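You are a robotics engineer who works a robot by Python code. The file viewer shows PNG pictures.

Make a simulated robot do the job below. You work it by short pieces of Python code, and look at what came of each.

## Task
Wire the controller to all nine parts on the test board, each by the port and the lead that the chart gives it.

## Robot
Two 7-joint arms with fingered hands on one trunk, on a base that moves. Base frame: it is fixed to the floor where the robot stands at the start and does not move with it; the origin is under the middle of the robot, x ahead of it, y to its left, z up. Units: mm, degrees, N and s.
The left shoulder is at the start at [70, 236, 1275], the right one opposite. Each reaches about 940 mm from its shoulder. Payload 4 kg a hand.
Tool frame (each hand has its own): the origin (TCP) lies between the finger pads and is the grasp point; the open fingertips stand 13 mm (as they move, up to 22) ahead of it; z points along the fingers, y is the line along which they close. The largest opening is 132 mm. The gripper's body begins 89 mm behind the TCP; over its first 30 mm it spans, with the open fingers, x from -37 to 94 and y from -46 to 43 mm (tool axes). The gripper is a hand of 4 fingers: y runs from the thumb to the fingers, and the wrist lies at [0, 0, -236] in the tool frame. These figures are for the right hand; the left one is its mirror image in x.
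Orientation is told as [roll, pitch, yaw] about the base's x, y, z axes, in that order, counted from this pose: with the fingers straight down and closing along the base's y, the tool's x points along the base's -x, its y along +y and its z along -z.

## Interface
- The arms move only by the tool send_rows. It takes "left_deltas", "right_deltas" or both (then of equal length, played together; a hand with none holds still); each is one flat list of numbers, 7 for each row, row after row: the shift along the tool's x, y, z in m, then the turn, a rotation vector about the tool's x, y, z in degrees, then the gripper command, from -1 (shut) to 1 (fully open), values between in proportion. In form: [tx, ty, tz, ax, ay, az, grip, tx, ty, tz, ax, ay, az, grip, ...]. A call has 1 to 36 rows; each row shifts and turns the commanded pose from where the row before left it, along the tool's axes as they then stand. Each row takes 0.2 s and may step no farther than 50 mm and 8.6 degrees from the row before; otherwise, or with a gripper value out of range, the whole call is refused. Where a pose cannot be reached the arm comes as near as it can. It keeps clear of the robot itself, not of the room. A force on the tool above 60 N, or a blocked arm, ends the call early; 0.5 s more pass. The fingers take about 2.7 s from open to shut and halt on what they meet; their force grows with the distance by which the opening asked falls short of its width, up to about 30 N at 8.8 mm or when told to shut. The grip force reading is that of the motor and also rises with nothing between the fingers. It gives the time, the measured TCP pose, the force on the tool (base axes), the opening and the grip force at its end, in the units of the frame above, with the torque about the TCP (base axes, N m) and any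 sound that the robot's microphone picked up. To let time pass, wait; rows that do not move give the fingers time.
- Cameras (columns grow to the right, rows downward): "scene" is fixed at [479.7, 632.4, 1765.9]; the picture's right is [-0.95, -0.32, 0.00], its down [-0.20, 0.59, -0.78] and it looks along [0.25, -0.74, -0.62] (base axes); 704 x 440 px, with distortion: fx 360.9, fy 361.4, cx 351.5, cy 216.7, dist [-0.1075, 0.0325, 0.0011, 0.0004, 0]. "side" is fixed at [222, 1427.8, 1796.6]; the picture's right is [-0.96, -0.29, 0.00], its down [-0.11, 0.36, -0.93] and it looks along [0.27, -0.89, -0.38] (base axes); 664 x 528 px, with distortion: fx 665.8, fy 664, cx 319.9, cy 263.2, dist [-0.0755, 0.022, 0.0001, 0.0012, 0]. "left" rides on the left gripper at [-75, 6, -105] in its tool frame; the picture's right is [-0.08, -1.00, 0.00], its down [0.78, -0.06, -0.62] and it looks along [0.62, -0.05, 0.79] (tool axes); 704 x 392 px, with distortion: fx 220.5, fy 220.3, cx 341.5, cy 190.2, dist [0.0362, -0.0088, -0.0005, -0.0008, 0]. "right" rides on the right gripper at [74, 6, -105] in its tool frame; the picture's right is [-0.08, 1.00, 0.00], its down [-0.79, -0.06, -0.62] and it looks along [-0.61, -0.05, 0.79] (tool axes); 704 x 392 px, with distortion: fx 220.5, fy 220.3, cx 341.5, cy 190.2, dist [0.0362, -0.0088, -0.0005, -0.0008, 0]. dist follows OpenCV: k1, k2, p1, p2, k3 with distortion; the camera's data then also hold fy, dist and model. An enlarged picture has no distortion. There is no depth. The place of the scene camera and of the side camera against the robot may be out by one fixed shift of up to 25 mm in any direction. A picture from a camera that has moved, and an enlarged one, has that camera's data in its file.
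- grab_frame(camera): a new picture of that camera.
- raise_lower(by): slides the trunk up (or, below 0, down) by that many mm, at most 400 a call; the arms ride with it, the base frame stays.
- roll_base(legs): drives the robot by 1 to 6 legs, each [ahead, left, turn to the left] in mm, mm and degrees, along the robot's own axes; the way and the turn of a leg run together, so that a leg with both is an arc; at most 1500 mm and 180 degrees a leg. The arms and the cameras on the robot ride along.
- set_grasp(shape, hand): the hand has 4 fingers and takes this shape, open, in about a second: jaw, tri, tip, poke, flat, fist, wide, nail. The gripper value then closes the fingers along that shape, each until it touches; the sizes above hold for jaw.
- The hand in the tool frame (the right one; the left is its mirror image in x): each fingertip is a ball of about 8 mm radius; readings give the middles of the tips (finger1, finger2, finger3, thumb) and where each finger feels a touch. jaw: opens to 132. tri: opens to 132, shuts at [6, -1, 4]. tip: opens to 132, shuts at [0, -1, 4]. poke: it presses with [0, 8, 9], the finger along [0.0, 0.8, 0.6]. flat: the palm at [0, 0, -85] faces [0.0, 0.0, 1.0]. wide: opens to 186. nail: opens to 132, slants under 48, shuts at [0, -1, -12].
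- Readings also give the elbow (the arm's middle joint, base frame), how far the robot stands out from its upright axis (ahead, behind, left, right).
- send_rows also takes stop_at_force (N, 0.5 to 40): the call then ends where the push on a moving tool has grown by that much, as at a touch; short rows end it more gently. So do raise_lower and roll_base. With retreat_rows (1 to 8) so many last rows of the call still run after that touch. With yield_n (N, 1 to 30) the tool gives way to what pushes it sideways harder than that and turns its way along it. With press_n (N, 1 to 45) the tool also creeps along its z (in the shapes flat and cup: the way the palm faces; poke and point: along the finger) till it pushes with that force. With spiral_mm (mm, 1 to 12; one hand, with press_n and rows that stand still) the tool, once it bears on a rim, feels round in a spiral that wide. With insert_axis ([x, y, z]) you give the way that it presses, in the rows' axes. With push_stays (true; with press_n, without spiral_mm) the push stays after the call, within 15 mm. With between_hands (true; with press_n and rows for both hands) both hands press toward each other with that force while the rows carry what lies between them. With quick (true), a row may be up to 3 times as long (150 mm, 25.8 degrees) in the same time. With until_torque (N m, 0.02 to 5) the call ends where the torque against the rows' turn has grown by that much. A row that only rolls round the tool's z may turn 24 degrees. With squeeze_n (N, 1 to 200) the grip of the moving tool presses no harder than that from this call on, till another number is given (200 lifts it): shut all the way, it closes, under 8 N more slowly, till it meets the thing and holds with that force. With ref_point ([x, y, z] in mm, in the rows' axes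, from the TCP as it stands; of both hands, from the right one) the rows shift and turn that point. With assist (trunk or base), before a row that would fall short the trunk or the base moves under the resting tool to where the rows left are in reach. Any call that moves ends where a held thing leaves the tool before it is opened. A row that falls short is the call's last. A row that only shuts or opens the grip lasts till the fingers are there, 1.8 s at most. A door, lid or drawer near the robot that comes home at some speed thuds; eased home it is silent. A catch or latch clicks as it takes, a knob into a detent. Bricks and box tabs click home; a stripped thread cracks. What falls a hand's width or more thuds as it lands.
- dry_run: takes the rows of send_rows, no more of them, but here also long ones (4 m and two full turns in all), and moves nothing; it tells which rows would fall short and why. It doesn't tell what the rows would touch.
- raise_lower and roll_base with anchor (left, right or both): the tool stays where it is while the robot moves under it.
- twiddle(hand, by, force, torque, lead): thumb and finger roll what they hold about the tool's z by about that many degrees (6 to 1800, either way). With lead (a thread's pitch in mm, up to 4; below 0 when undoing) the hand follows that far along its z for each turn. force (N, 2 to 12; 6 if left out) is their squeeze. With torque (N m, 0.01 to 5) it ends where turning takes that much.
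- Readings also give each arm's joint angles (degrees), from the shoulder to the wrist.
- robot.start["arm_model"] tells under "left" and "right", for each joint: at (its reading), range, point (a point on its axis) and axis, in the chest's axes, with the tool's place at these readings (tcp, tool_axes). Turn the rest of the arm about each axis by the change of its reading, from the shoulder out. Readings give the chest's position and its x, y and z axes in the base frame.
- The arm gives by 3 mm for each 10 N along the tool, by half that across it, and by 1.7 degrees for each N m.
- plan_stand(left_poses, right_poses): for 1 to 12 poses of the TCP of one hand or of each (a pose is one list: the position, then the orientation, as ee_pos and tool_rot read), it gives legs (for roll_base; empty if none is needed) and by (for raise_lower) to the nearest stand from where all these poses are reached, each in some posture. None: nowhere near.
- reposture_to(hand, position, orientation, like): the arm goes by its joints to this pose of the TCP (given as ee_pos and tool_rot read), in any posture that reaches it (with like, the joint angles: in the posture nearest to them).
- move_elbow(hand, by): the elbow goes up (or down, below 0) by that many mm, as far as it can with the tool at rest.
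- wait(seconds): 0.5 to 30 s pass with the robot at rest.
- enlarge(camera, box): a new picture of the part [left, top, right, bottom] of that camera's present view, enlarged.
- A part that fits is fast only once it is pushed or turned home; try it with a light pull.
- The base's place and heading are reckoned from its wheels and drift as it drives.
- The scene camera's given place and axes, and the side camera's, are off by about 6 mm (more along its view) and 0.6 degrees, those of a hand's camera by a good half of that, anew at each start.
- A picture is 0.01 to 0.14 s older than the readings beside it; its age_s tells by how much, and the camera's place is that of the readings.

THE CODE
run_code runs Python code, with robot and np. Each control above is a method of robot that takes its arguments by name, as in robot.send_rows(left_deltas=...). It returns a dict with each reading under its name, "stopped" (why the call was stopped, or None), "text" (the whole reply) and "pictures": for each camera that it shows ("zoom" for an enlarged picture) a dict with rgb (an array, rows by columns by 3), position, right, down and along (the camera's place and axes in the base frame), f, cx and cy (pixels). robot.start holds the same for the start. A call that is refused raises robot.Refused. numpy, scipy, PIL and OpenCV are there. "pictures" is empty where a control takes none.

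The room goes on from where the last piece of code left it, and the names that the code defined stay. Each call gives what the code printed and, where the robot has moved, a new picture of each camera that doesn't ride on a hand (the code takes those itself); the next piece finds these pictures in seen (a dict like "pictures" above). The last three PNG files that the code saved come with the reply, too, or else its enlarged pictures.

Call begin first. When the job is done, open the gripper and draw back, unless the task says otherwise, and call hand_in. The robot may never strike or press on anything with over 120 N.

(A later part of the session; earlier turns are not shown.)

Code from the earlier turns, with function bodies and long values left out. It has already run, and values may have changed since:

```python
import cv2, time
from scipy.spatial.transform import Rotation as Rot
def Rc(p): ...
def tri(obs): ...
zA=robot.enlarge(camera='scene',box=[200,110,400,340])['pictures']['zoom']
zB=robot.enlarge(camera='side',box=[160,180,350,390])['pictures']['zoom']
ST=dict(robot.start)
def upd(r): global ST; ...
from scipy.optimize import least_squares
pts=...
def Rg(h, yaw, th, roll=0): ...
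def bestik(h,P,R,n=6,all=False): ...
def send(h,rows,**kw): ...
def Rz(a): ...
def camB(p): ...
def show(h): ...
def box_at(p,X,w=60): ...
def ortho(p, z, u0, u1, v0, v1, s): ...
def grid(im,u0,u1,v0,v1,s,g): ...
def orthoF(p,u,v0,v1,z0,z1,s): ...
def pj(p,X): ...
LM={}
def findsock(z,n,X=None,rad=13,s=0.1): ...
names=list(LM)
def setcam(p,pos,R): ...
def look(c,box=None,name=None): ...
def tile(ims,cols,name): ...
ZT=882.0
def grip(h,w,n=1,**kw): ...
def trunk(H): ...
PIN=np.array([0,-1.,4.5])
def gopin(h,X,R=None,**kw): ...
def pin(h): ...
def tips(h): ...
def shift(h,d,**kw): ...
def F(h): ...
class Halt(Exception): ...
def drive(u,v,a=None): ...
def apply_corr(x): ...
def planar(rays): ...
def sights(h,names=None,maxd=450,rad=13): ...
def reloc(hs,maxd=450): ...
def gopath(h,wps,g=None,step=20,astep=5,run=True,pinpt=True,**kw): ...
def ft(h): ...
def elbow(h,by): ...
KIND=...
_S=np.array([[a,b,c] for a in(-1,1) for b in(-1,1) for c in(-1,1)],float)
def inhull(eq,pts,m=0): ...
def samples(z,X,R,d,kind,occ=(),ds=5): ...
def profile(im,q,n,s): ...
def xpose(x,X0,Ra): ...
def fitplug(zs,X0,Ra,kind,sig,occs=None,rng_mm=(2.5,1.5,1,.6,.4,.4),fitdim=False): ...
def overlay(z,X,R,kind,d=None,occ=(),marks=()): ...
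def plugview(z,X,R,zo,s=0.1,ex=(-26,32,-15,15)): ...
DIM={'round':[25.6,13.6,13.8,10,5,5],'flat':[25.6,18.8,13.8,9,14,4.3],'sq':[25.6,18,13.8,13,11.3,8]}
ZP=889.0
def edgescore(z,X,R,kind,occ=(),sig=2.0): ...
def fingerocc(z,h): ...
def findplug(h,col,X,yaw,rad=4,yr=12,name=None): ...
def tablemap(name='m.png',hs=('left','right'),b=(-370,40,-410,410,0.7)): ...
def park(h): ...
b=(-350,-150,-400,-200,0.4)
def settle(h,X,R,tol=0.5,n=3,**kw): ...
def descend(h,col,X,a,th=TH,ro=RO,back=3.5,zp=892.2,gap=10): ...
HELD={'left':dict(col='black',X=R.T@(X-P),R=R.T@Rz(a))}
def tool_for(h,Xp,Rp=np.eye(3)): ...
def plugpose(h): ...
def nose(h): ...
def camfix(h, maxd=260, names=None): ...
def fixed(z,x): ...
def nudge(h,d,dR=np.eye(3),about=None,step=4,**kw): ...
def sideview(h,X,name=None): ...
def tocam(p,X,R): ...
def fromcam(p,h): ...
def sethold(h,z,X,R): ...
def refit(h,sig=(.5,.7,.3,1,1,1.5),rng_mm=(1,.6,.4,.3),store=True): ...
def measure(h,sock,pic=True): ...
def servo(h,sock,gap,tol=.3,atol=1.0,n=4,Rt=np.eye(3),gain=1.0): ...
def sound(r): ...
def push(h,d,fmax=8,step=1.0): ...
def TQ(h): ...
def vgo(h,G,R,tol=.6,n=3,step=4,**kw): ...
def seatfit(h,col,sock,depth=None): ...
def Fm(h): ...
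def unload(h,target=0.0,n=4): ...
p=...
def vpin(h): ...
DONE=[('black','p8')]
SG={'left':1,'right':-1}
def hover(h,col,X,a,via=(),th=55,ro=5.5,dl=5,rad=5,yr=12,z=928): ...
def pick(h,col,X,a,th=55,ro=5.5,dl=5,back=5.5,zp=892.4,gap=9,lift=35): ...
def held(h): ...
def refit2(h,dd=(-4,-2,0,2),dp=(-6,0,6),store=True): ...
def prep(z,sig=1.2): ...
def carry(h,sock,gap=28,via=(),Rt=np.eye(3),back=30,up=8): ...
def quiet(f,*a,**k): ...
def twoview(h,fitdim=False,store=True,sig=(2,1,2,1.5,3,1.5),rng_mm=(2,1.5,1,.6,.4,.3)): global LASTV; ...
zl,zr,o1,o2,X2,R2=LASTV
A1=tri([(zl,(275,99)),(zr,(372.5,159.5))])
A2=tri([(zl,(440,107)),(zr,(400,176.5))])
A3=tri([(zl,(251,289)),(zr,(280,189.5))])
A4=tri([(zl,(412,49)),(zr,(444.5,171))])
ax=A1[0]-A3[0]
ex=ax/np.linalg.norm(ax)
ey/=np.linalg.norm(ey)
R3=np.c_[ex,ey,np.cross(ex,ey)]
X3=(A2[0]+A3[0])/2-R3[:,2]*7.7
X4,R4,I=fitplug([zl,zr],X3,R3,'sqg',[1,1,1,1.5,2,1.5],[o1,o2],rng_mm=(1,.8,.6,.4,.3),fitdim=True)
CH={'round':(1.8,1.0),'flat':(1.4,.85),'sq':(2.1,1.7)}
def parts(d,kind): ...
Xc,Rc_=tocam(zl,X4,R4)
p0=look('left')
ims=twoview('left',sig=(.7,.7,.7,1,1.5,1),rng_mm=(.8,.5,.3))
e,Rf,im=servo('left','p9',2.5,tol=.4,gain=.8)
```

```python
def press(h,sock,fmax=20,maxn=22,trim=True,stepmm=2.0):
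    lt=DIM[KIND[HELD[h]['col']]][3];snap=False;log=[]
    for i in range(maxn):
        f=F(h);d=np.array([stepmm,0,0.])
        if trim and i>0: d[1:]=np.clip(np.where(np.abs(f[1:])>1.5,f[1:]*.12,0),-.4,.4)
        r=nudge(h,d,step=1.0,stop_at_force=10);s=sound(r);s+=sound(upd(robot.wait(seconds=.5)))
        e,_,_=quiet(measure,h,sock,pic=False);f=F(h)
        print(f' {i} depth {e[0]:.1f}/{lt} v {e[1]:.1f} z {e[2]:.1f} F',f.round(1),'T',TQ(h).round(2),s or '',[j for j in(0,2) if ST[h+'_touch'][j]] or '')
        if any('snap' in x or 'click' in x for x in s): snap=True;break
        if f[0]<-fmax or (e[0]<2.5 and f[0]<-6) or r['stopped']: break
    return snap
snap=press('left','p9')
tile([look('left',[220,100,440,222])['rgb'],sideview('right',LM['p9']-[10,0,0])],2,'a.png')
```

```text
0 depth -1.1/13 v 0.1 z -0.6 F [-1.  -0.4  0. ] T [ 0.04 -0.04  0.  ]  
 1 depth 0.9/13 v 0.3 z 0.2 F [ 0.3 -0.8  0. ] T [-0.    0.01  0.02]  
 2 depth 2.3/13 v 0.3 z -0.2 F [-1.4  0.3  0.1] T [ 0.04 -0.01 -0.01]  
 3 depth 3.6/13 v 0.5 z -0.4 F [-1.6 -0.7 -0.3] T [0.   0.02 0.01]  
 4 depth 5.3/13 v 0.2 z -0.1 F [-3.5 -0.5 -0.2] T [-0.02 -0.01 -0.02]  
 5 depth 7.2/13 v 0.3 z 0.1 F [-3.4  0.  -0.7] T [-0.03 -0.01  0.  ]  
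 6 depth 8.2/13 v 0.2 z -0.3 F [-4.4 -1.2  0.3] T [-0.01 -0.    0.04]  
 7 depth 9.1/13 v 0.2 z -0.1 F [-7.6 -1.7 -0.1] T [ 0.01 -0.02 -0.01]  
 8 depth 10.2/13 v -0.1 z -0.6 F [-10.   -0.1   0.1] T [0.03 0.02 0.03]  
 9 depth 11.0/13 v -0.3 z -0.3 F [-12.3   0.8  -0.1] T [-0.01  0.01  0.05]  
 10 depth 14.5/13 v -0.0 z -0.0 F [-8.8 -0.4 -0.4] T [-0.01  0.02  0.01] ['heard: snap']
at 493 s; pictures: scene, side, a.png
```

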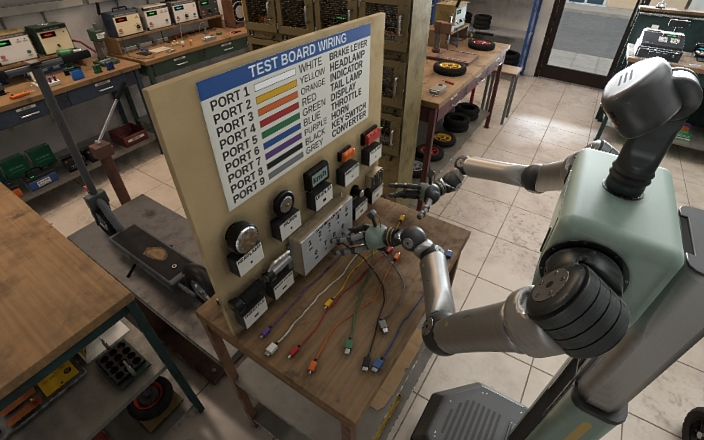

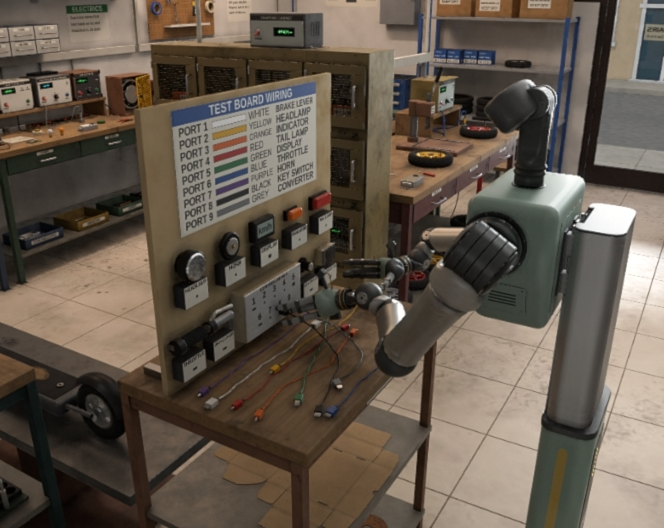

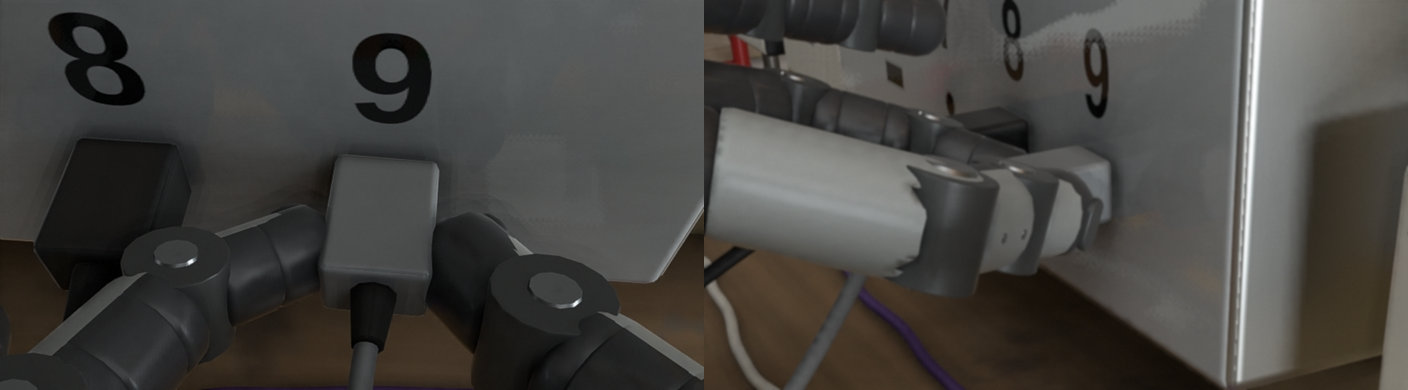

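```python
def release(h,sock,extra=4.5,out=(-16,0,24)):
    col=HELD[h]['col'];unload(h);f=unload(h,3.5,2);e,_,_=quiet(measure,h,sock,pic=False);print(' pull',f.round(1),'depth',e[0].round(1));unload(h,0,2)
    grip(h,DIM[KIND[col]][1]+extra,2);print(' open',ft(h)[:2],F(h).round(1))
    shift(h,out,step=5,force=True,stop_at_force=6,check=False);upd(robot.wait(seconds=.5))
    g,im=seatfit(h,col,sock);DONE.append((col,sock));return im
im=release('left','p9');g,im2=seatfit('left','black','p8')
tile([im,im2],2,'a.png')
shift('left',[-50,0,50],step=20)
park('right')
gopath('left',[((-200,60,1080),Rg('left',0,50))],step=30,astep=6);grip('left',120,1)
p=look('left');b=(-370,40,-410,410,0.6);grid(ortho(p,888,*b),*b,50).save('b.png')
```

```text
pull [ 3.9 -1.4  0.7] depth 13.1
 open (23.0, 0.0) [ 0.1  0.7 -0.4]
 gap grey p9 0.2
 gap black p8 0.4
Traceback (most recent call last):
  File "code95", line 11, in <module>
    gopath('left',[((-200,60,1080),Rg('left',0,50))],step=30,astep=6);grip('left',120,1)
    ~~~~~~^^^^^^^^^^^^^^^^^^^^^^^^^^^^^^^^^^^^^^^^^^^^^^^^^^^^^^^^^^^
  File "code62", line 15, in gopath
    if 'every row' not in t: raise Short(t)
                             ^^^^^^^^^^^^^^
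Short: left hand would fall short: row 1, 2, 3, 4, 5 (row 1: the arm would meet the robot's body; short by 11.0 mm and 1.0 degrees; another posture of the arm reaches the last pose; with assist the robot looks for a place from which the rows are in reach)
at 509 s; pictures: scene, side, a.png
```

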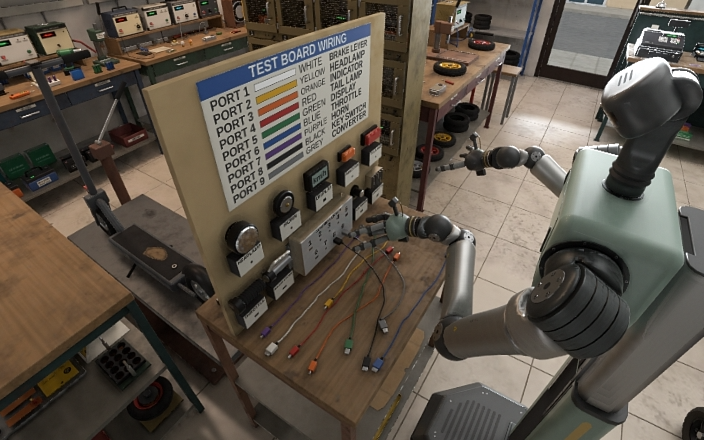

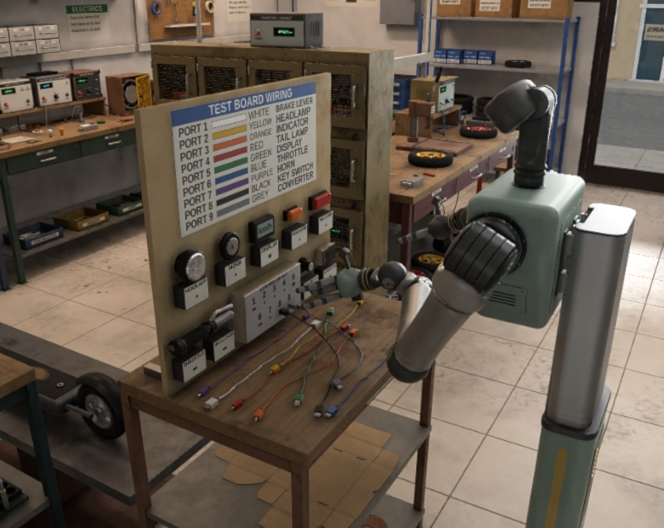

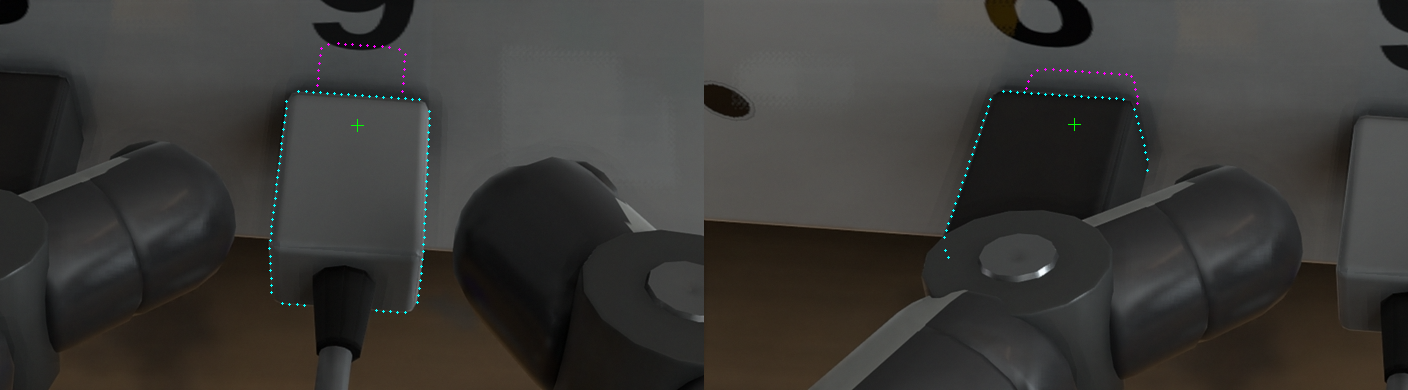

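```python
SITES={}
for n in names:
    if n[0]=='p': SITES['d'+n]=(LM[n]+[0,0,22],11,13)
    else:
        up=LM[n][2]>1100
        for s,dv in(('L',19),('R',-19)): SITES[n+s]=(LM[n]+[0,dv,20 if up else 17],17,9)
TPL={};TS=.15
def patch(z,X,hw,hh): return orthoF(z,X[0],X[1]-hw,X[1]+hw-1e-6,X[2]-hh,X[2]+hh-1e-6,TS)
def gray(im): return cv2.GaussianBlur(im.astype(np.float32).min(2),(0,0),1.2)
def learn(h,keys):
    _,x=camfix(h,maxd=330);p=fixed(look(h),x);ims=[]
    for k in keys:
        X,hw,hh=SITES[k];z=fixed(look(h,box_at(p,X,58)),x);im=patch(z,X,hw,hh);TPL[k]=gray(im);ims.append(im)
    return ims
def fsock(p):
    return p
_sights0=sights
def sights(h,names=None,maxd=450,rad=13):
    used={s for c,s in DONE};p,out=_sights0(h,[n for n in (names or LM) if n not in used and n in SHAPE0],maxd,rad)
    for k,T in TPL.items():
        X,hw,hh=SITES[k];uv=pj(p,X);d=X-p['position']
        if np.linalg.norm(d)>maxd or not(30<uv[0]<675 and 14<uv[1]<380) or d[0]/np.linalg.norm(d)<.27: continue
        z=look(h,box_at(p,X,58));m=min(rad,9)*.6;im=patch(z,X,hw+m,hh+m)
        c=cv2.matchTemplate(gray(im),T,cv2.TM_CCOEFF_NORMED);j,i=np.unravel_index(c.argmax(),c.shape)
        if c.max()<.86 or i in(0,c.shape[1]-1) or j in(0,c.shape[0]-1): continue
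        sub=lambda a,b,c_:.5*(a-c_)/(a-2*b+c_)
        Y=X+[0,m-(i+sub(*c[j,i-1:i+2]))*TS,m-(j+sub(*c[j-1:j+2,i]))*TS];v=Y-z['position']
        LM[k]=X;out.append((k,z['position'].copy(),v/np.linalg.norm(v),Y))
    return p,out
SHAPE0=set(names)
gopath('left',[((-75,20,1030),Rg('left',0,80))],step=30,astep=6);grip('left',132,2);upd(robot.wait(seconds=.5))
ims=learn('left',['dp%d'%i for i in range(1,10)]);look('left',None,'b.png')
gopath('left',[((-75,270,1000),Rg('left',0,82))],step=30,astep=6);upd(robot.wait(seconds=.5))
ims+=learn('left',['brakeL','brakeR','throttleL','throttleR'])
tile(ims,7,'a.png')
```

```text
camfix ['p1', 'p2', 'p3', 'p4', 'p5', 'p6', 'p7'] [-0.52  0.12  0.79 -0.13  0.03 -0.03] res 0.04
camfix ['p1', 'p2', 'p6', 'p7', 'throttle', 'brake', 'dp1', 'dp2', 'dp6', 'dp7'] [-0.39 -0.39 -0.04 -0.08 -0.02  0.03] res 0.23
at 516 s; pictures: scene, side, b.png, a.png
```

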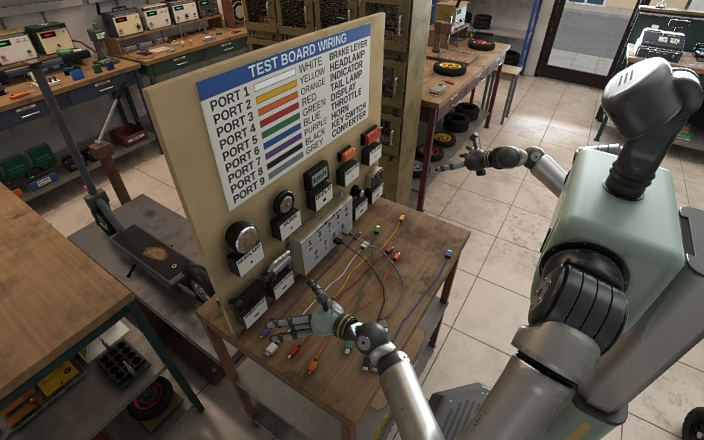

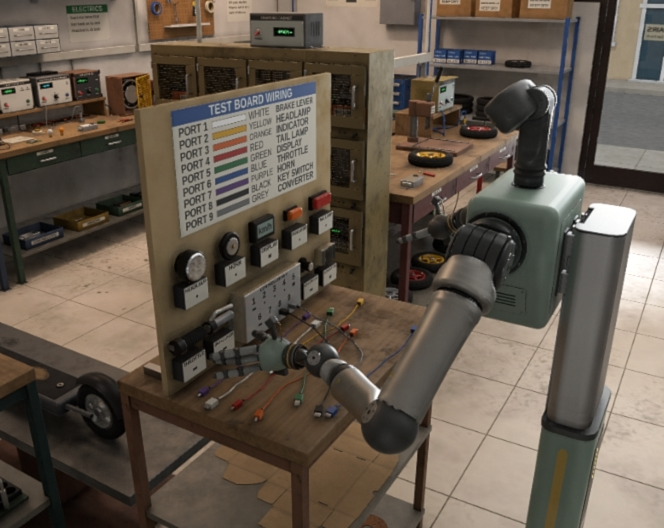

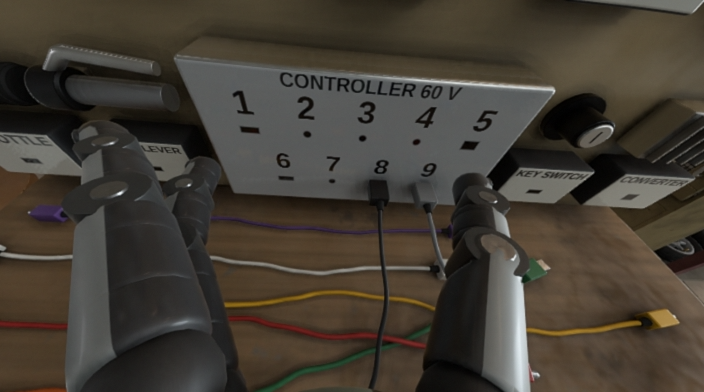

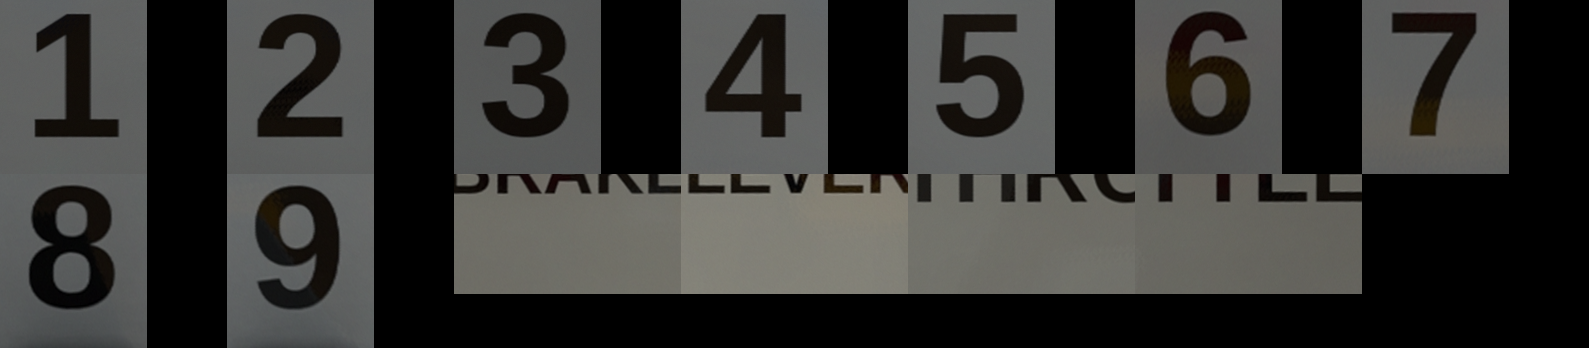

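```python
for n in names:
    if n[0]!='p':
        for s,dv in(('L',19),('R',-19)): SITES[n+s]=(LM[n]+[0,dv,27],17,7.5);TPL.pop(n+s,None);LM.pop(n+s,None)
ims=learn('left',['brakeL','brakeR','throttleL','throttleR'])
trunk(1420)
gopath('left',[((-75,240,1170),Rg('left',0,82))],step=30,astep=6);upd(robot.wait(seconds=.5))
ims+=learn('left',['headlampL','headlampR','hornL','hornR'])
gopath('left',[((-75,70,1170),Rg('left',-10,82))],step=30,astep=6);upd(robot.wait(seconds=.5))
ims+=learn('left',['displayL','displayR'])
gopath('left',[((-200,200,1100),Rg('left',0,52))],step=30,astep=6)
gopath('right',[((-75,-235,1170),Rg('right',0,82))],step=30,astep=6);upd(robot.wait(seconds=.5))
ims+=learn('right',['indicatorL','indicatorR','tailL','tailR'])
gopath('right',[((-75,-270,1000),Rg('right',0,82))],step=30,astep=6);upd(robot.wait(seconds=.5))
ims+=learn('right',['keyL','keyR','convL','convR'])
gopath('right',[((-200,-200,1100),Rg('right',0,52))],step=30,astep=6)
tile(ims,6,'a.png')
def fingermask(p):
    m=np.zeros(p['rgb'].shape[:2],np.uint8)
    polys=[[(45,392),(35,200),(45,125),(115,115),(150,185),(185,150),(228,150),(225,230),(255,392)],[(415,392),(445,230),(448,170),(495,168),(535,250),(535,392)]]
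    if p['cam']=='right': polys=[[(140,392),(142,240),(165,185),(200,165),(235,175),(240,270),(270,392)],[(420,392),(455,240),(448,155),(490,148),(520,180),(548,118),(620,118),(635,210),(605,392)],[(270,392),(290,360),(450,360),(500,392)]]
    for q in polys: cv2.fillPoly(m,[np.array(q,np.int32)],255)
    return m
def tablemap(name='m.png',hs=('left','right'),b=(-370,40,-410,410,0.7),z=888):
    acc=None
    for h in hs:
        p=look(h);im=ortho(p,z,*b).astype(np.float32);q=dict(p);w=np.full(p['rgb'].shape,255,np.uint8)
        if ST[h+'_grip_width']>125: w[fingermask(p)>0]=1
        q['rgb']=w;w=ortho(q,z,*b).astype(np.float32)[...,0]
        us=np.arange(b[1],b[0],-b[4]);vs=np.arange(b[3],b[2],-b[4]);d=np.hypot(us[:,None]-p['position'][0],vs[None]-p['position'][1])
        s=np.where(w>250,2000-d,np.where(w>0,1,0))
        if acc is None: acc=[im,s]
        else: m=s>acc[1];acc[0][m]=im[m];acc[1]=np.maximum(acc[1],s)
    grid(acc[0].astype(np.uint8),*b,50).save(name)
tablemap('b.png')
```

```text
camfix ['p1', 'p2', 'p6', 'p7', 'throttle', 'brake', 'dp1', 'dp2', 'dp6', 'dp7'] [-0.39 -0.39 -0.04 -0.08 -0.02  0.03] res 0.23
camfix ['headlamp', 'horn'] [ 0.57 -0.16 -0.42 -0.03  0.    0.02] res 0.01
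camfix ['p1', 'p2', 'p3', 'p4', 'headlamp', 'horn', 'display', 'indicator', 'dp1', 'dp2', 'dp3', 'dp4', 'dp6', 'hornL', 'hornR'] [-0.24  0.93  0.11 -0.04  0.01 -0.06] res 0.21
camfix ['indicator', 'tail', 'dp5', 'displayR'] [-0.3   0.04 -0.58  0.13  0.06  0.16] res 0.05
camfix ['p4', 'p5', 'key', 'conv', 'dp4', 'dp5', 'dp8', 'dp9'] [ 1.1  -0.59  0.54  0.09 -0.09  0.04] res 0.29
at 532 s; pictures: scene, side, a.png, b.png
```

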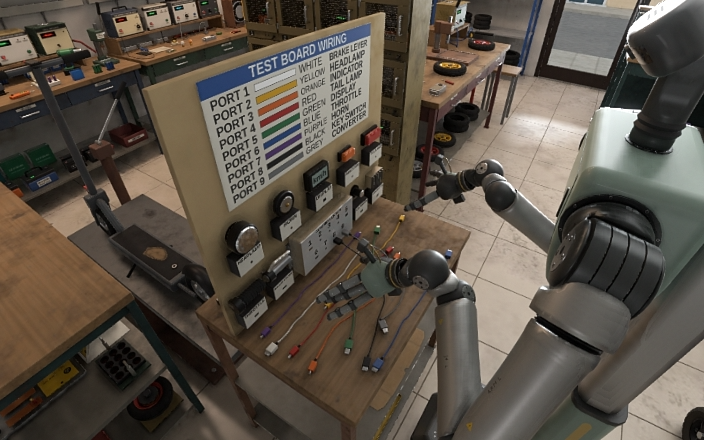

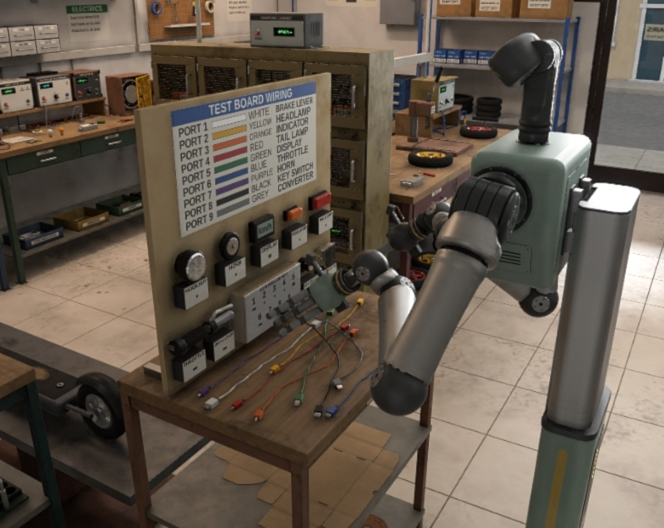

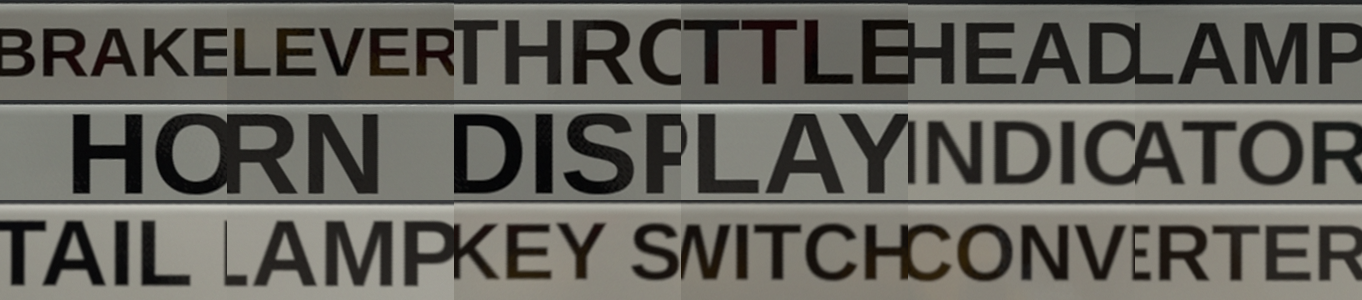

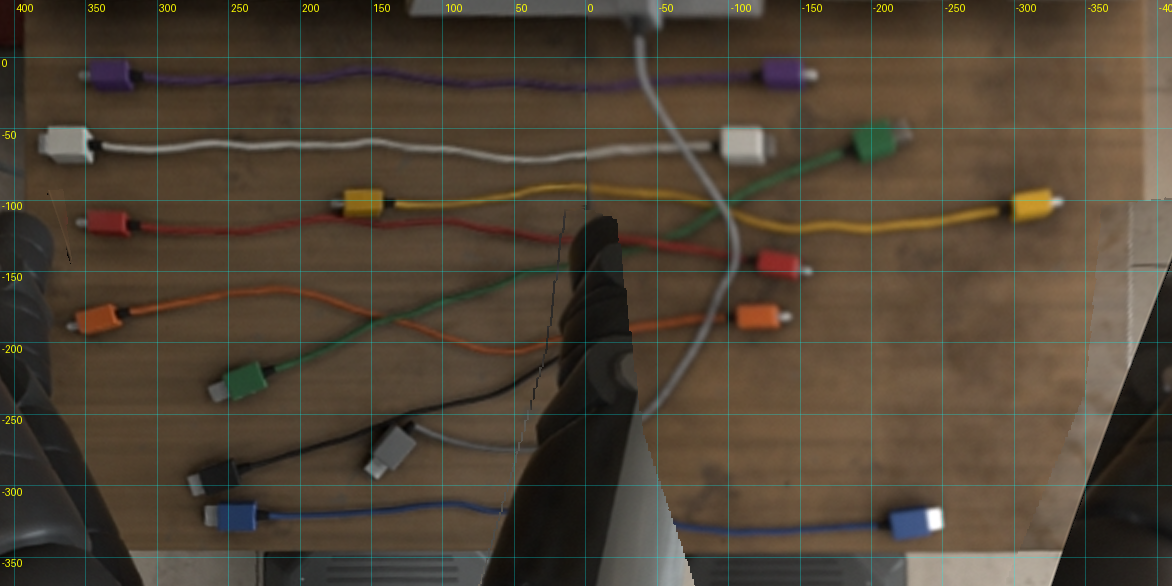

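```python
def famA(h,P,R,st,H,n=10):
    A=Rz(st[2]);o=bestik(h,A.T@(np.array(P,float)-[st[0],st[1],H]),A.T@R,n=n,all=True)
    return [(round(m),q.round().astype(int).tolist()) for m,q in o[:1]]
for st in [(-702,0,0),(-702,150,0),(-720,60,25)]:
    print(st)
    for yaw in (45,70,90):
        for th in (25,55):
            print('  L',yaw,th,famA('left',(-62,360,892),Rg('left',yaw,th,4),st,1300))
for st in [(-702,0,0),(-702,150,0)]:
    for P,y in [((-295,257,892),108),((-275,135,892),135),((-184,341,892),105),((-116,335,892),90),((-227,238,892),110)]:
        print(st,'R',P,famA('right',P,Rg('right',y,55,5),st,1300))
```

```text
(-702, 0, 0)
  L 45 25 [(17, [27, 20, -19, 87, 22, -98, 125])]
  L 45 55 [(27, [41, 40, -75, 91, 53, -88, 141])]
  L 70 25 [(9, [37, 21, -34, 75, 38, -106, 139])]
  L 70 55 [(7, [52, 28, -84, 72, 54, -108, 154])]
  L 90 25 [(6, [91, 15, -131, 48, -78, 9, -57])]
  L 90 55 [(4, [55, 0, -71, 19, 80, -102, 129])]
(-702, 150, 0)
  L 45 25 [(14, [95, 14, -125, 76, -70, -10, -72])]
  L 45 55 [(13, [44, 24, -65, 88, -30, -102, -148])]
  L 70 25 [(11, [96, 2, -136, 61, -71, 10, -52])]
  L 70 55 [(2, [46, 10, -57, 66, -23, -113, -144])]
  L 90 25 [(3, [89, -5, -137, 37, -81, 21, -49])]
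  L 90 55 [(6, [57, -12, -75, 18, 52, -109, 162])]
(-720, 60, 25)
  L 45 25 [(12, [67, -11, -55, 29, -58, -64, -153])]
  L 45 55 [(21, [65, -2, -88, 57, -42, -74, -136])]
  L 70 25 []
  L 70 55 []
  L 90 25 []
  L 90 55 []
(-702, 0, 0) R (-295, 257, 892) [(31, [65, 8, -97, 83, -31, 9, 137])]
(-702, 0, 0) R (-275, 135, 892) [(31, [75, 8, -105, 68, -47, 45, 110])]
(-702, 0, 0) R (-184, 341, 892) [(6, [69, -17, -101, 37, -31, 30, 135])]
(-702, 0, 0) R (-116, 335, 892) [(5, [67, -18, -94, 32, -29, 21, 139])]
(-702, 0, 0) R (-227, 238, 892) [(28, [63, 5, -87, 66, -44, 19, 124])]
(-702, 150, 0) R (-295, 257, 892) [(36, [52, 30, -77, 97, -48, 8, 123])]
(-702, 150, 0) R (-275, 135, 892) [(35, [79, 27, -111, 80, -49, 49, 102])]
(-702, 150, 0) R (-184, 341, 892) [(33, [64, 10, -86, 67, -43, 20, 124])]
(-702, 150, 0) R (-116, 335, 892) [(34, [62, 11, -82, 64, -37, 12, 131])]
(-702, 150, 0) R (-227, 238, 892) [(39, [75, 26, -108, 86, -26, 29, 133])]
at 532 s; pictures: none, as the robot has not moved
```

```python
def Ry(a): return Rot.from_euler('y',a,degrees=True).as_matrix()
def zrest(p): return ZT+6.9*np.cos(np.radians(p))+12.3*abs(np.sin(np.radians(p)))
FP={}
def findplug(h,col,X,yaw,rad=4,yr=12,pit=(0,8,15)):
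    p=look(h);X=np.array([X[0],X[1],ZP]);k=KIND[col]
    z=look(h,box_at(p,X+Rz(yaw)@[3,0,0],max(62,45*220/np.linalg.norm(X-p['position']))));occ=fingerocc(z,h)
    best=(-1,)
    for a in np.arange(-yr,yr+.1,4):
        for du in np.arange(-rad,rad+.1,1.25):
            for dv in np.arange(-rad,rad+.1,1.25):
                s=edgescore(z,X+[du,dv,0],Rz(yaw+a),k,occ,5.0)
                if s>best[0]: best=(s,X+[du,dv,0],yaw+a)
    res=[];v=best[1]-z['position']
    for pt in pit:
        for dx in (-1,0,1):
            X0=best[1]+v*(zrest(pt)-ZP)/v[2]+Rz(best[2])@[dx,0,0]
            X1,R1,I=fitplug([z],X0,Rz(best[2])@Ry(pt),k,[2,2,.25,0,.5,4],[occ],rng_mm=(1,.6,.4,.3))
            res.append((edgescore(z,X1,R1,k,occ,1.5),X1,R1,I))
    s,X,R,I=max(res,key=lambda r:r[0]);a=np.degrees(np.arctan2(R[1,0],R[0,0]));pt=-np.degrees(np.arcsin(R[2,0]))
    print(col,'at',X,'yaw',round(a,1),'pitch',round(pt,1),'inl',round(I['inl'],2));FP[h]=(X,R,pt)
    return X,a,overlay(z,X,R,k,occ=occ)
def pick(h,col,X,a,th=55,ro=5.5,dl=5,back=5.5,zp=892.4,gap=9,lift=35,fit=True):
    R=Rg(h,a+SG[h]*dl,th,ro);G=np.array([X[0],X[1],0])-Rz(a)@[back,0,0]
    grip(h,DIM[KIND[col]][1]+gap,1,squeeze_n=200)
    gopin(h,G+[0,0,zp+14],R,step=12,check=False);settle(h,G+[0,0,zp+14],R,tol=1,n=1)
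    r=gopin(h,G+[0,0,zp+1.5],R,step=4,stop_at_force=4,check=False)
    if not r['stopped']: settle(h,G+[0,0,zp],R,tol=.6,n=2,stop_at_force=3)
    print('pin err',pin(h)-G-[0,0,zp],'tips z',tips(h)[:,2],'F',F(h))
    if pin(h)[2]>zp+2.5: raise Halt('stopped high')
    X,a,im0=findplug(h,col,X,a,rad=1.25,yr=4,pit=(FP[h][2],))
    HELD[h]=dict(col=col);sethold(h,look(h),*FP[h][:2])
    send(h,[[0,0,0,0,0,0,-1]],squeeze_n=25)
    shift(h,[0,0,lift],step=8,force=True,check=False);upd(robot.wait(seconds=.5));print(ft(h)[:2],ST[h+'_touch'])
    refit(h,sig=(1,1.5,.5,1,1,3),rng_mm=(2,1.2,.8,.5,.3));im1=refit(h)
    held(h);return [im0,im1]
park('left');trunk(1330)
X,a,im=hover('right','grey',(-275,135),135,via=[((-230,-20,1020),Rg('right',70,50))],th=45,rad=8,yr=16)
show('right');print(tips('right'));tile([im,look('right')['rgb']],2,'a.png')
```

```text
grey at [-274.1   135.76  891.46] yaw 139.4 pitch 0.0 inl 0.84
right B [-271.6   133.19  932.5 ] rpy [  7.8   44.9  -44.73] F [ 0.15 -0.16  0.4 ] w 131.9 gf 0.1 q [ 62.5  12.1 -76.1  76.5 -71.3  13.4 106.5] elb [-320.05 -279.72 1178.9 ]
[[-199.83  202.81  967.51]
 [-217.37  183.37  936.3 ]
 [-177.07  180.01  935.24]
 [-331.41   86.77  923.35]]
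at 546 s; pictures: scene, side, a.png
```

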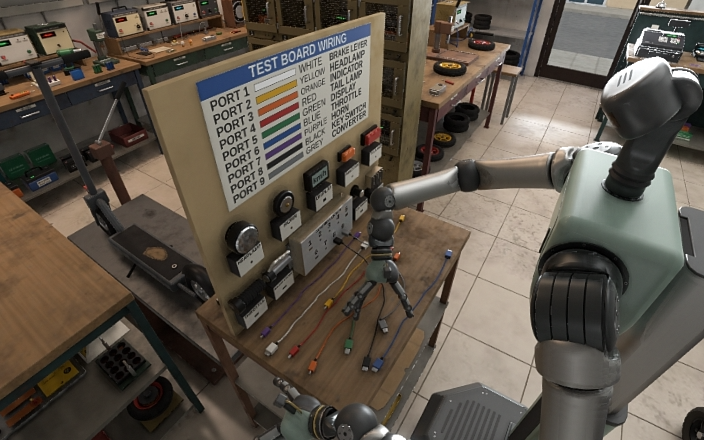

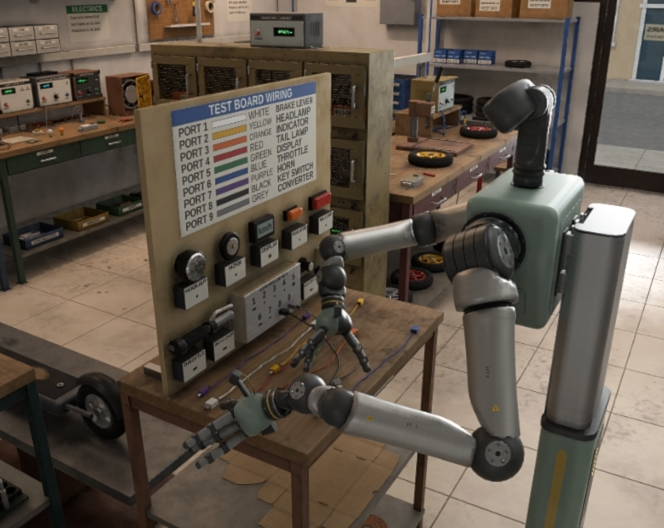

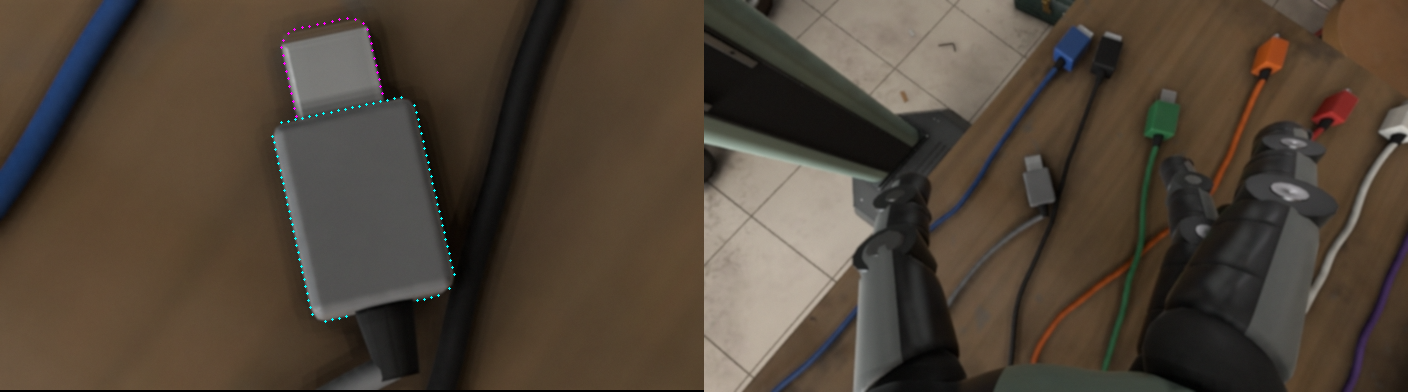

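```python
ims=pick('right','grey',X,a,th=45,ro=5,zp=892.8,back=5)
tile(ims+[look('right')['rgb']],2,'a.png');show('right')
```

```text
pin err [0.43 0.31 0.25] tips z [928.85 894.93 896.82 892.2 ] F [ 0.06 -0.19  1.6 ]
grey at [-274.86  138.44  889.08] yaw 139.5 pitch -0.0 inl 0.98
(14.7, 10.4) [None, [0.8, 8.1, 4.0], None, [0.3, -11.2, 4.7]]
refit [-0.75 -0.63 -0.36 -1.72  0.54 -1.1 ] inl 0.97 155
refit [ 0.01 -0.   -0.02 -0.14  0.17  0.  ] inl 0.97 151
pinch in plug [-5.6 -0.6  3.5] lean 45.6 y axis [-3.7  3.1]
right B [-267.47  130.13  931.3 ] rpy [  6.8   44.8  -40.43] F [-0.55  0.46  0.  ] w 14.7 gf 10.4 q [ 67.5   9.7 -82.   71.7 -71.3  20.4 102.8] elb [-309.6  -261.98 1197.9 ]
at 555 s; pictures: scene, side, a.png
```

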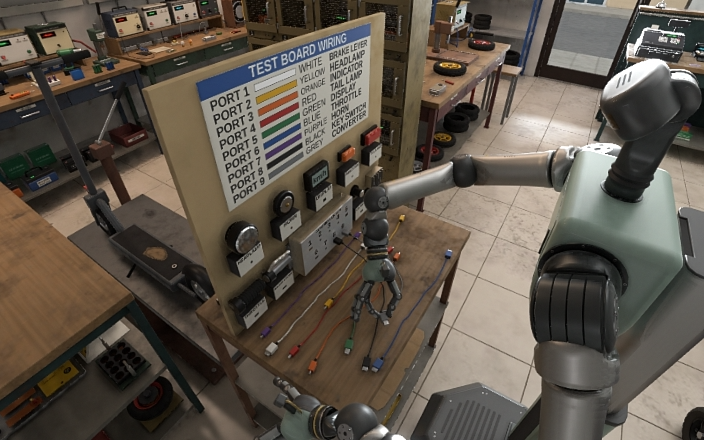

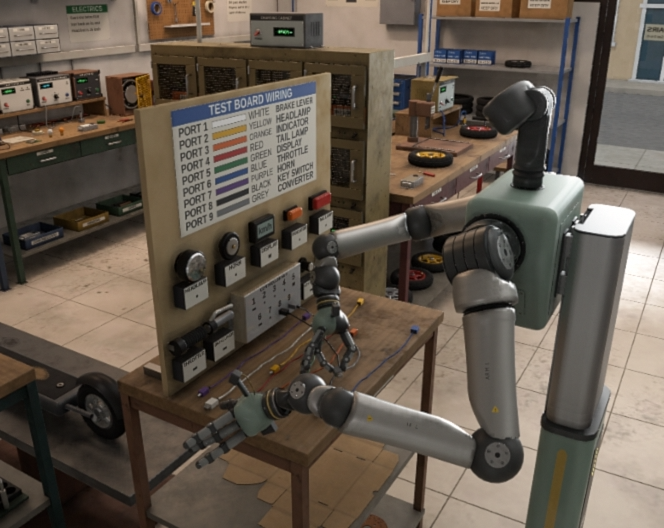

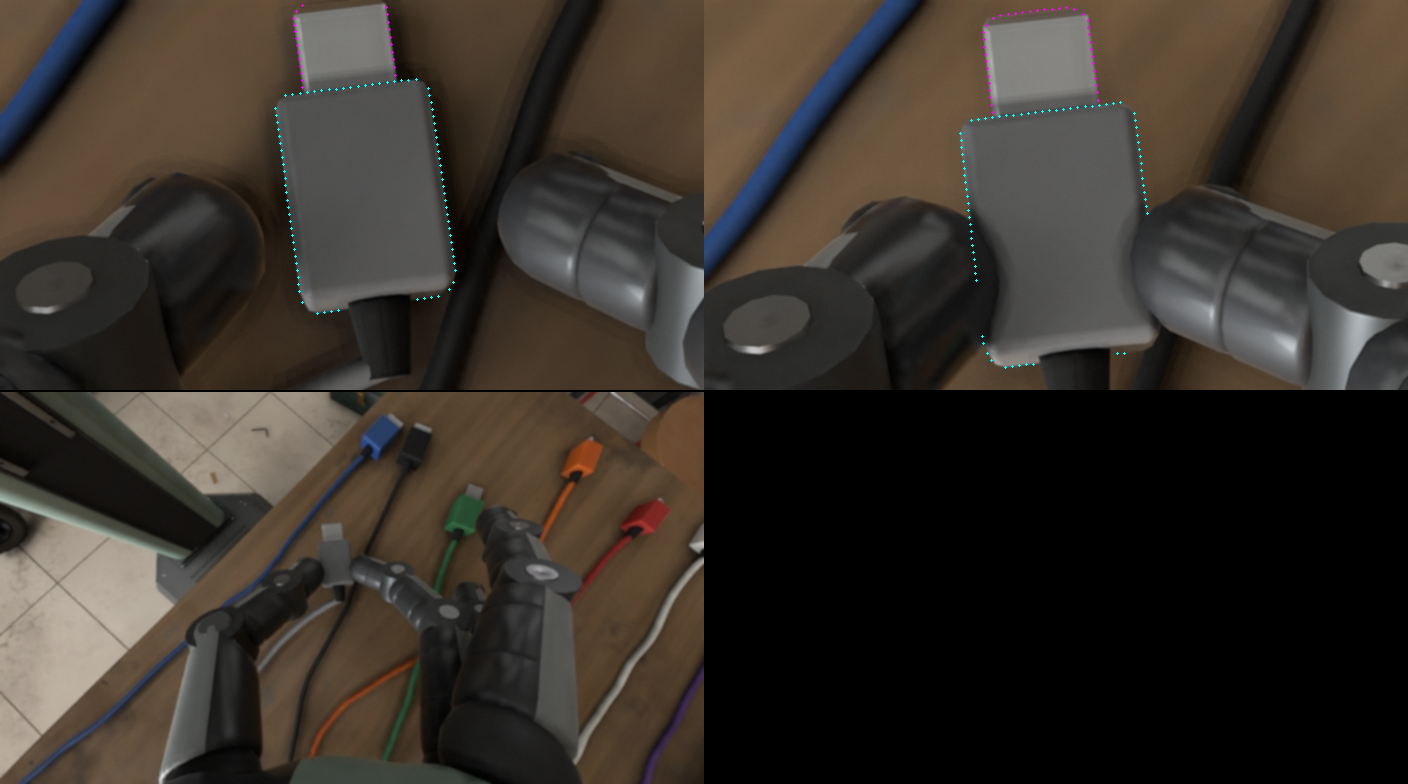

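```python
gopath('right',[((-250,80,1010),Rg('right',110,48,4)),((-230,-100,1030),Rg('right',60,50,4))],step=20)
elbow('right',-150)
carry('right','conv',30,via=[((-190,-250,1000),Rg('right',25,48,4))])
im=refit('right');held('right');measure('right','conv',False)
tile([im,look('right')['rgb']],2,'a.png')
```

```text
elbow right [-543.12 -451.29 1073.4 ] [ 12.2  39.6  -8.2 132.3 -76.7 -22.5 155.7] 
right B [ -53.32 -329.17  948.8 ] rpy [  4.6   45.4  179.37] F [ 1.08 -0.83 -0.5 ] w 14.8 gf 11.4 q [ 10.3  29.7  -4.4 106.  -37.5 -62.4 145.9] elb [-547.96 -406.86 1037.8 ]
refit [ 0.26 -0.13 -0.03  0.15  0.04 -0.25] inl 0.99 138
pinch in plug [-5.8 -0.4  3.5] lean 45.6 y axis [-3.5  3.3]
 tip [-30.62  -0.73  -1.5 ] rpy [ 0.   0.1 -0.4] F [ 1.1 -0.8 -0.5] fix [-0.2  0.1 -1. ] 5
at 564 s; pictures: scene, side, a.png
```

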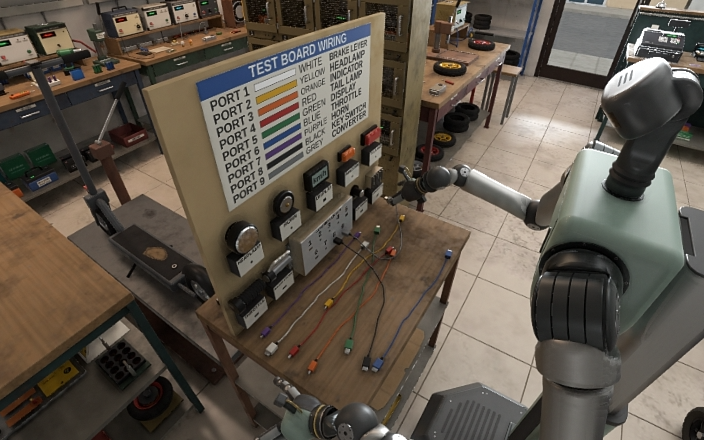

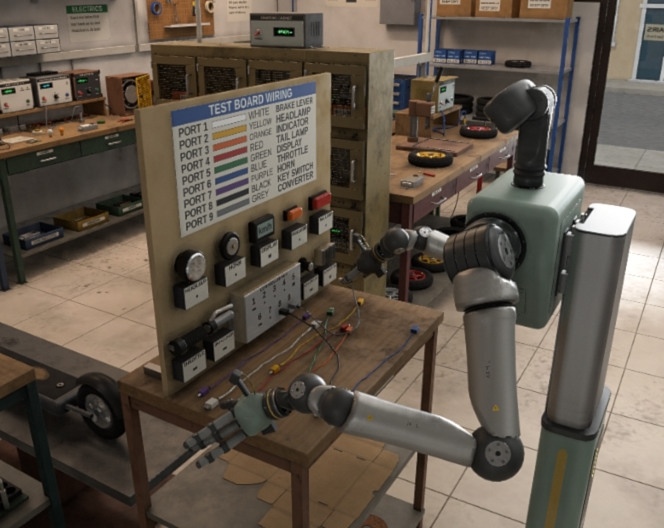

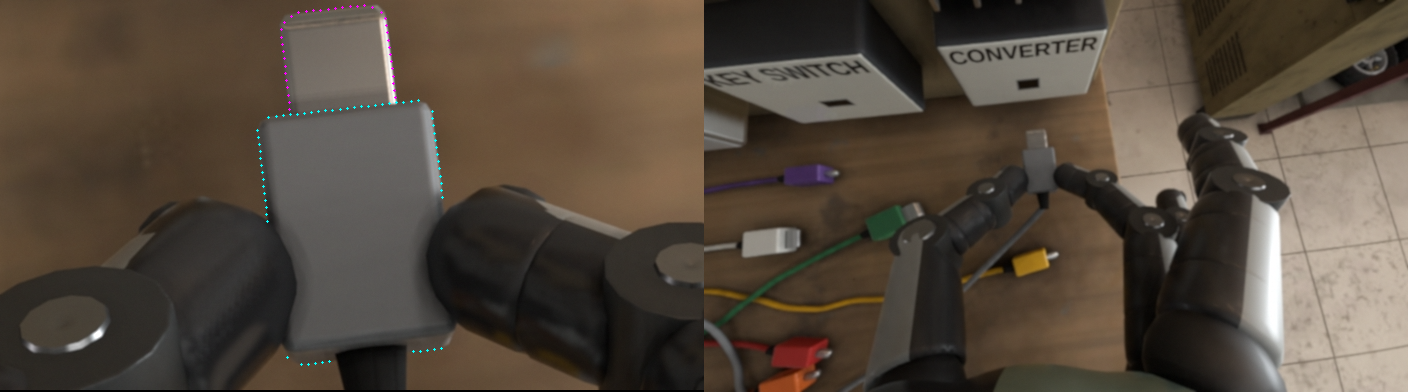

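```python
FIXC={}
def pnp(z,pairs,pos,R):
    def f(x):
        q=dict(z);setcam(q,pos+x[:3],Rot.from_rotvec(np.radians(x[3:])).as_matrix()@R)
        return np.r_[(pj(q,np.array([X for X,_ in pairs]))-np.array([uv for _,uv in pairs])).ravel(),x[:3]/40]
    x=least_squares(f,np.zeros(6),loss='soft_l1').x;return pos+x[:3],Rot.from_rotvec(np.radians(x[3:])).as_matrix()@R
for c,z,i in(('scene',zA,0),('side',zB,1)):
    q=camB(z);FIXC[c]=pnp(q,[(LM[n],pts[n][i]) for n in pts],q['position'],Rc(q));print(c,FIXC[c][0],q['position'])
_look0=look
def look(c,box=None,name=None):
    p=_look0(c,box,name)
    if c in FIXC: setcam(p,*FIXC[c])
    return p
def fbox(p,X,w):
    H_,W_=p['rgb'].shape[:2];uv=pj(p,np.array(X,float));h=w*H_/W_;u=np.clip(uv[0],w,W_-w);v=np.clip(uv[1],h,H_-h);return [u-w,v-h,u+w,v+h]
for c in FIXC:
    for it in range(2):
        p=look(c);rays=[]
        for n in names:
            if n in('p8','p9'): continue
            z=look(c,fbox(p,LM[n],56));b=findsock(z,n,rad=10)
            if b is not None: v=Rc(z).T@(b[1]-z['position']);rays.append((n,v/np.linalg.norm(v)))
        pos,R=FIXC[c]
        def f(x): Rr=Rot.from_rotvec(np.radians(x[3:])).as_matrix()@R;return np.r_[np.concatenate([np.cross(LM[n]-pos-x[:3],Rr@v) for n,v in rays])/.15,x[:3]/15]
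        s=least_squares(f,np.zeros(6),loss='soft_l1');x=s.x;FIXC[c]=(pos+x[:3],Rot.from_rotvec(np.radians(x[3:])).as_matrix()@R)
        print(c,len(rays),x,(np.abs(s.fun[:-3]).max()*.15).round(2))
def fixedviews(h,cams=('side','scene'),sock=None):
    _,x=quiet(camfix,h);X,R=fromcam(fixed(look(h),x),h);out=[]
    for c in cams:
        p=look(c);z=look(c,fbox(p,X+R@[8,0,0],56));cx=pj(z,X+R@[8,0,0]);k=4
        m=np.array([[k,0,352-k*cx[0]],[0,k,195-k*cx[1]]]);q=dict(z);q['rgb']=cv2.warpAffine(np.ascontiguousarray(z['rgb']),m,(704,390),flags=cv2.INTER_CUBIC)
        q['f']=z['f']*k;q['cx']=z['cx']*k+m[0,2];q['cy']=z['cy']*k+m[1,2]
        out.append(overlay(q,X,R,KIND[HELD[h]['col']],marks=[LM[sock]] if sock else ()))
    return out
tile(fixedviews('right',sock='conv'),2,'a.png')
```

```text
Traceback (most recent call last):
  File "code102", line 9, in <module>
    q=camB(z);FIXC[c]=pnp(q,[(LM[n],pts[n][i]) for n in pts],q['position'],Rc(q));print(c,FIXC[c][0],q['position'])
                              ~~^^^
TypeError: unhashable type: 'numpy.ndarray'
at 564 s; pictures: none, as the robot has not moved
```

```python
PTS={'headlamp':((263,291),(191,288)),'horn':((340,226),(286,235)),'display':((403,176),(370,189)),'indicator':((454,134),(444,149)),'tail':((498,97),(509,114)),'throttle':((271,397),(183,468)),'brake':((325,336),(257,419)),'key':((471,195),(471,271)),'conv':((501,164),(519,239)),'p1':((376,266),(331,318)),'p5':((443,202),(429,258)),'p6':((388,283),(346,359)),'p9':((436,233),(418,310))}
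for c,z,i in(('scene',zA,0),('side',zB,1)):
    q=camB(z);FIXC[c]=pnp(q,[(LM[n],PTS[n][i]) for n in PTS],q['position'],Rc(q));print(c,FIXC[c][0],q['position'])
_look0=look
def look(c,box=None,name=None):
    p=_look0(c,box,name)
    if c in FIXC: setcam(p,*FIXC[c])
    return p
def fbox(p,X,w):
    H_,W_=p['rgb'].shape[:2];uv=pj(p,np.array(X,float));h=w*H_/W_;u=np.clip(uv[0],w,W_-w);v=np.clip(uv[1],h,H_-h);return [u-w,v-h,u+w,v+h]
for c in FIXC:
    for it in range(2):
        p=look(c);rays=[]
        for n in names:
            if n in('p8','p9'): continue
            z=look(c,fbox(p,LM[n],56));b=findsock(z,n,rad=10)
            if b is not None: v=Rc(z).T@(b[1]-z['position']);rays.append((n,v/np.linalg.norm(v)))
        pos,R=FIXC[c]
        def f(x): Rr=Rot.from_rotvec(np.radians(x[3:])).as_matrix()@R;return np.r_[np.concatenate([np.cross(LM[n]-pos-x[:3],Rr@v) for n,v in rays])/.15,x[:3]/15]
        s=least_squares(f,np.zeros(6),loss='soft_l1');x=s.x;FIXC[c]=(pos+x[:3],Rot.from_rotvec(np.radians(x[3:])).as_matrix()@R)
        print(c,len(rays),x,(np.abs(s.fun[:-3]).max()*.15).round(2))
def fixedviews(h,cams=('side','scene'),sock=None):
    _,x=quiet(camfix,h);X,R=fromcam(fixed(look(h),x),h);out=[]
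    for c in cams:
        p=look(c);z=look(c,fbox(p,X+R@[8,0,0],56));cx=pj(z,X+R@[8,0,0]);k=3
        m=np.array([[k,0,352-k*cx[0]],[0,k,195-k*cx[1]]]);q=dict(z);q['rgb']=cv2.warpAffine(np.ascontiguousarray(z['rgb']),m,(704,390),flags=cv2.INTER_CUBIC)
        q['f']=z['f']*k;q['cx']=z['cx']*k+m[0,2];q['cy']=z['cy']*k+m[1,2]
        out.append(overlay(q,X,R,KIND[HELD[h]['col']],marks=[LM[sock]] if sock else ()))
    return out
tile(fixedviews('right',sock='conv'),2,'a.png')
```

```text
scene [-520.31  668.24 1766.06] [-567.03  650.02 1765.9 ]
side [-961.34 1369.21 1792.81] [-1037.26  1341.37  1796.6 ]
scene 14 [-1.82  2.75 -5.3   0.05 -0.36 -0.32] 0.19
scene 16 [-0.03  0.23 -0.57 -0.02 -0.02 -0.01] 0.2
side 16 [-1.52 -1.48 -7.07  0.02 -0.38 -0.08] 0.16
side 16 [-0.15  0.04  0.08  0.   -0.    0.  ] 0.17
at 564 s; pictures: a.png
```

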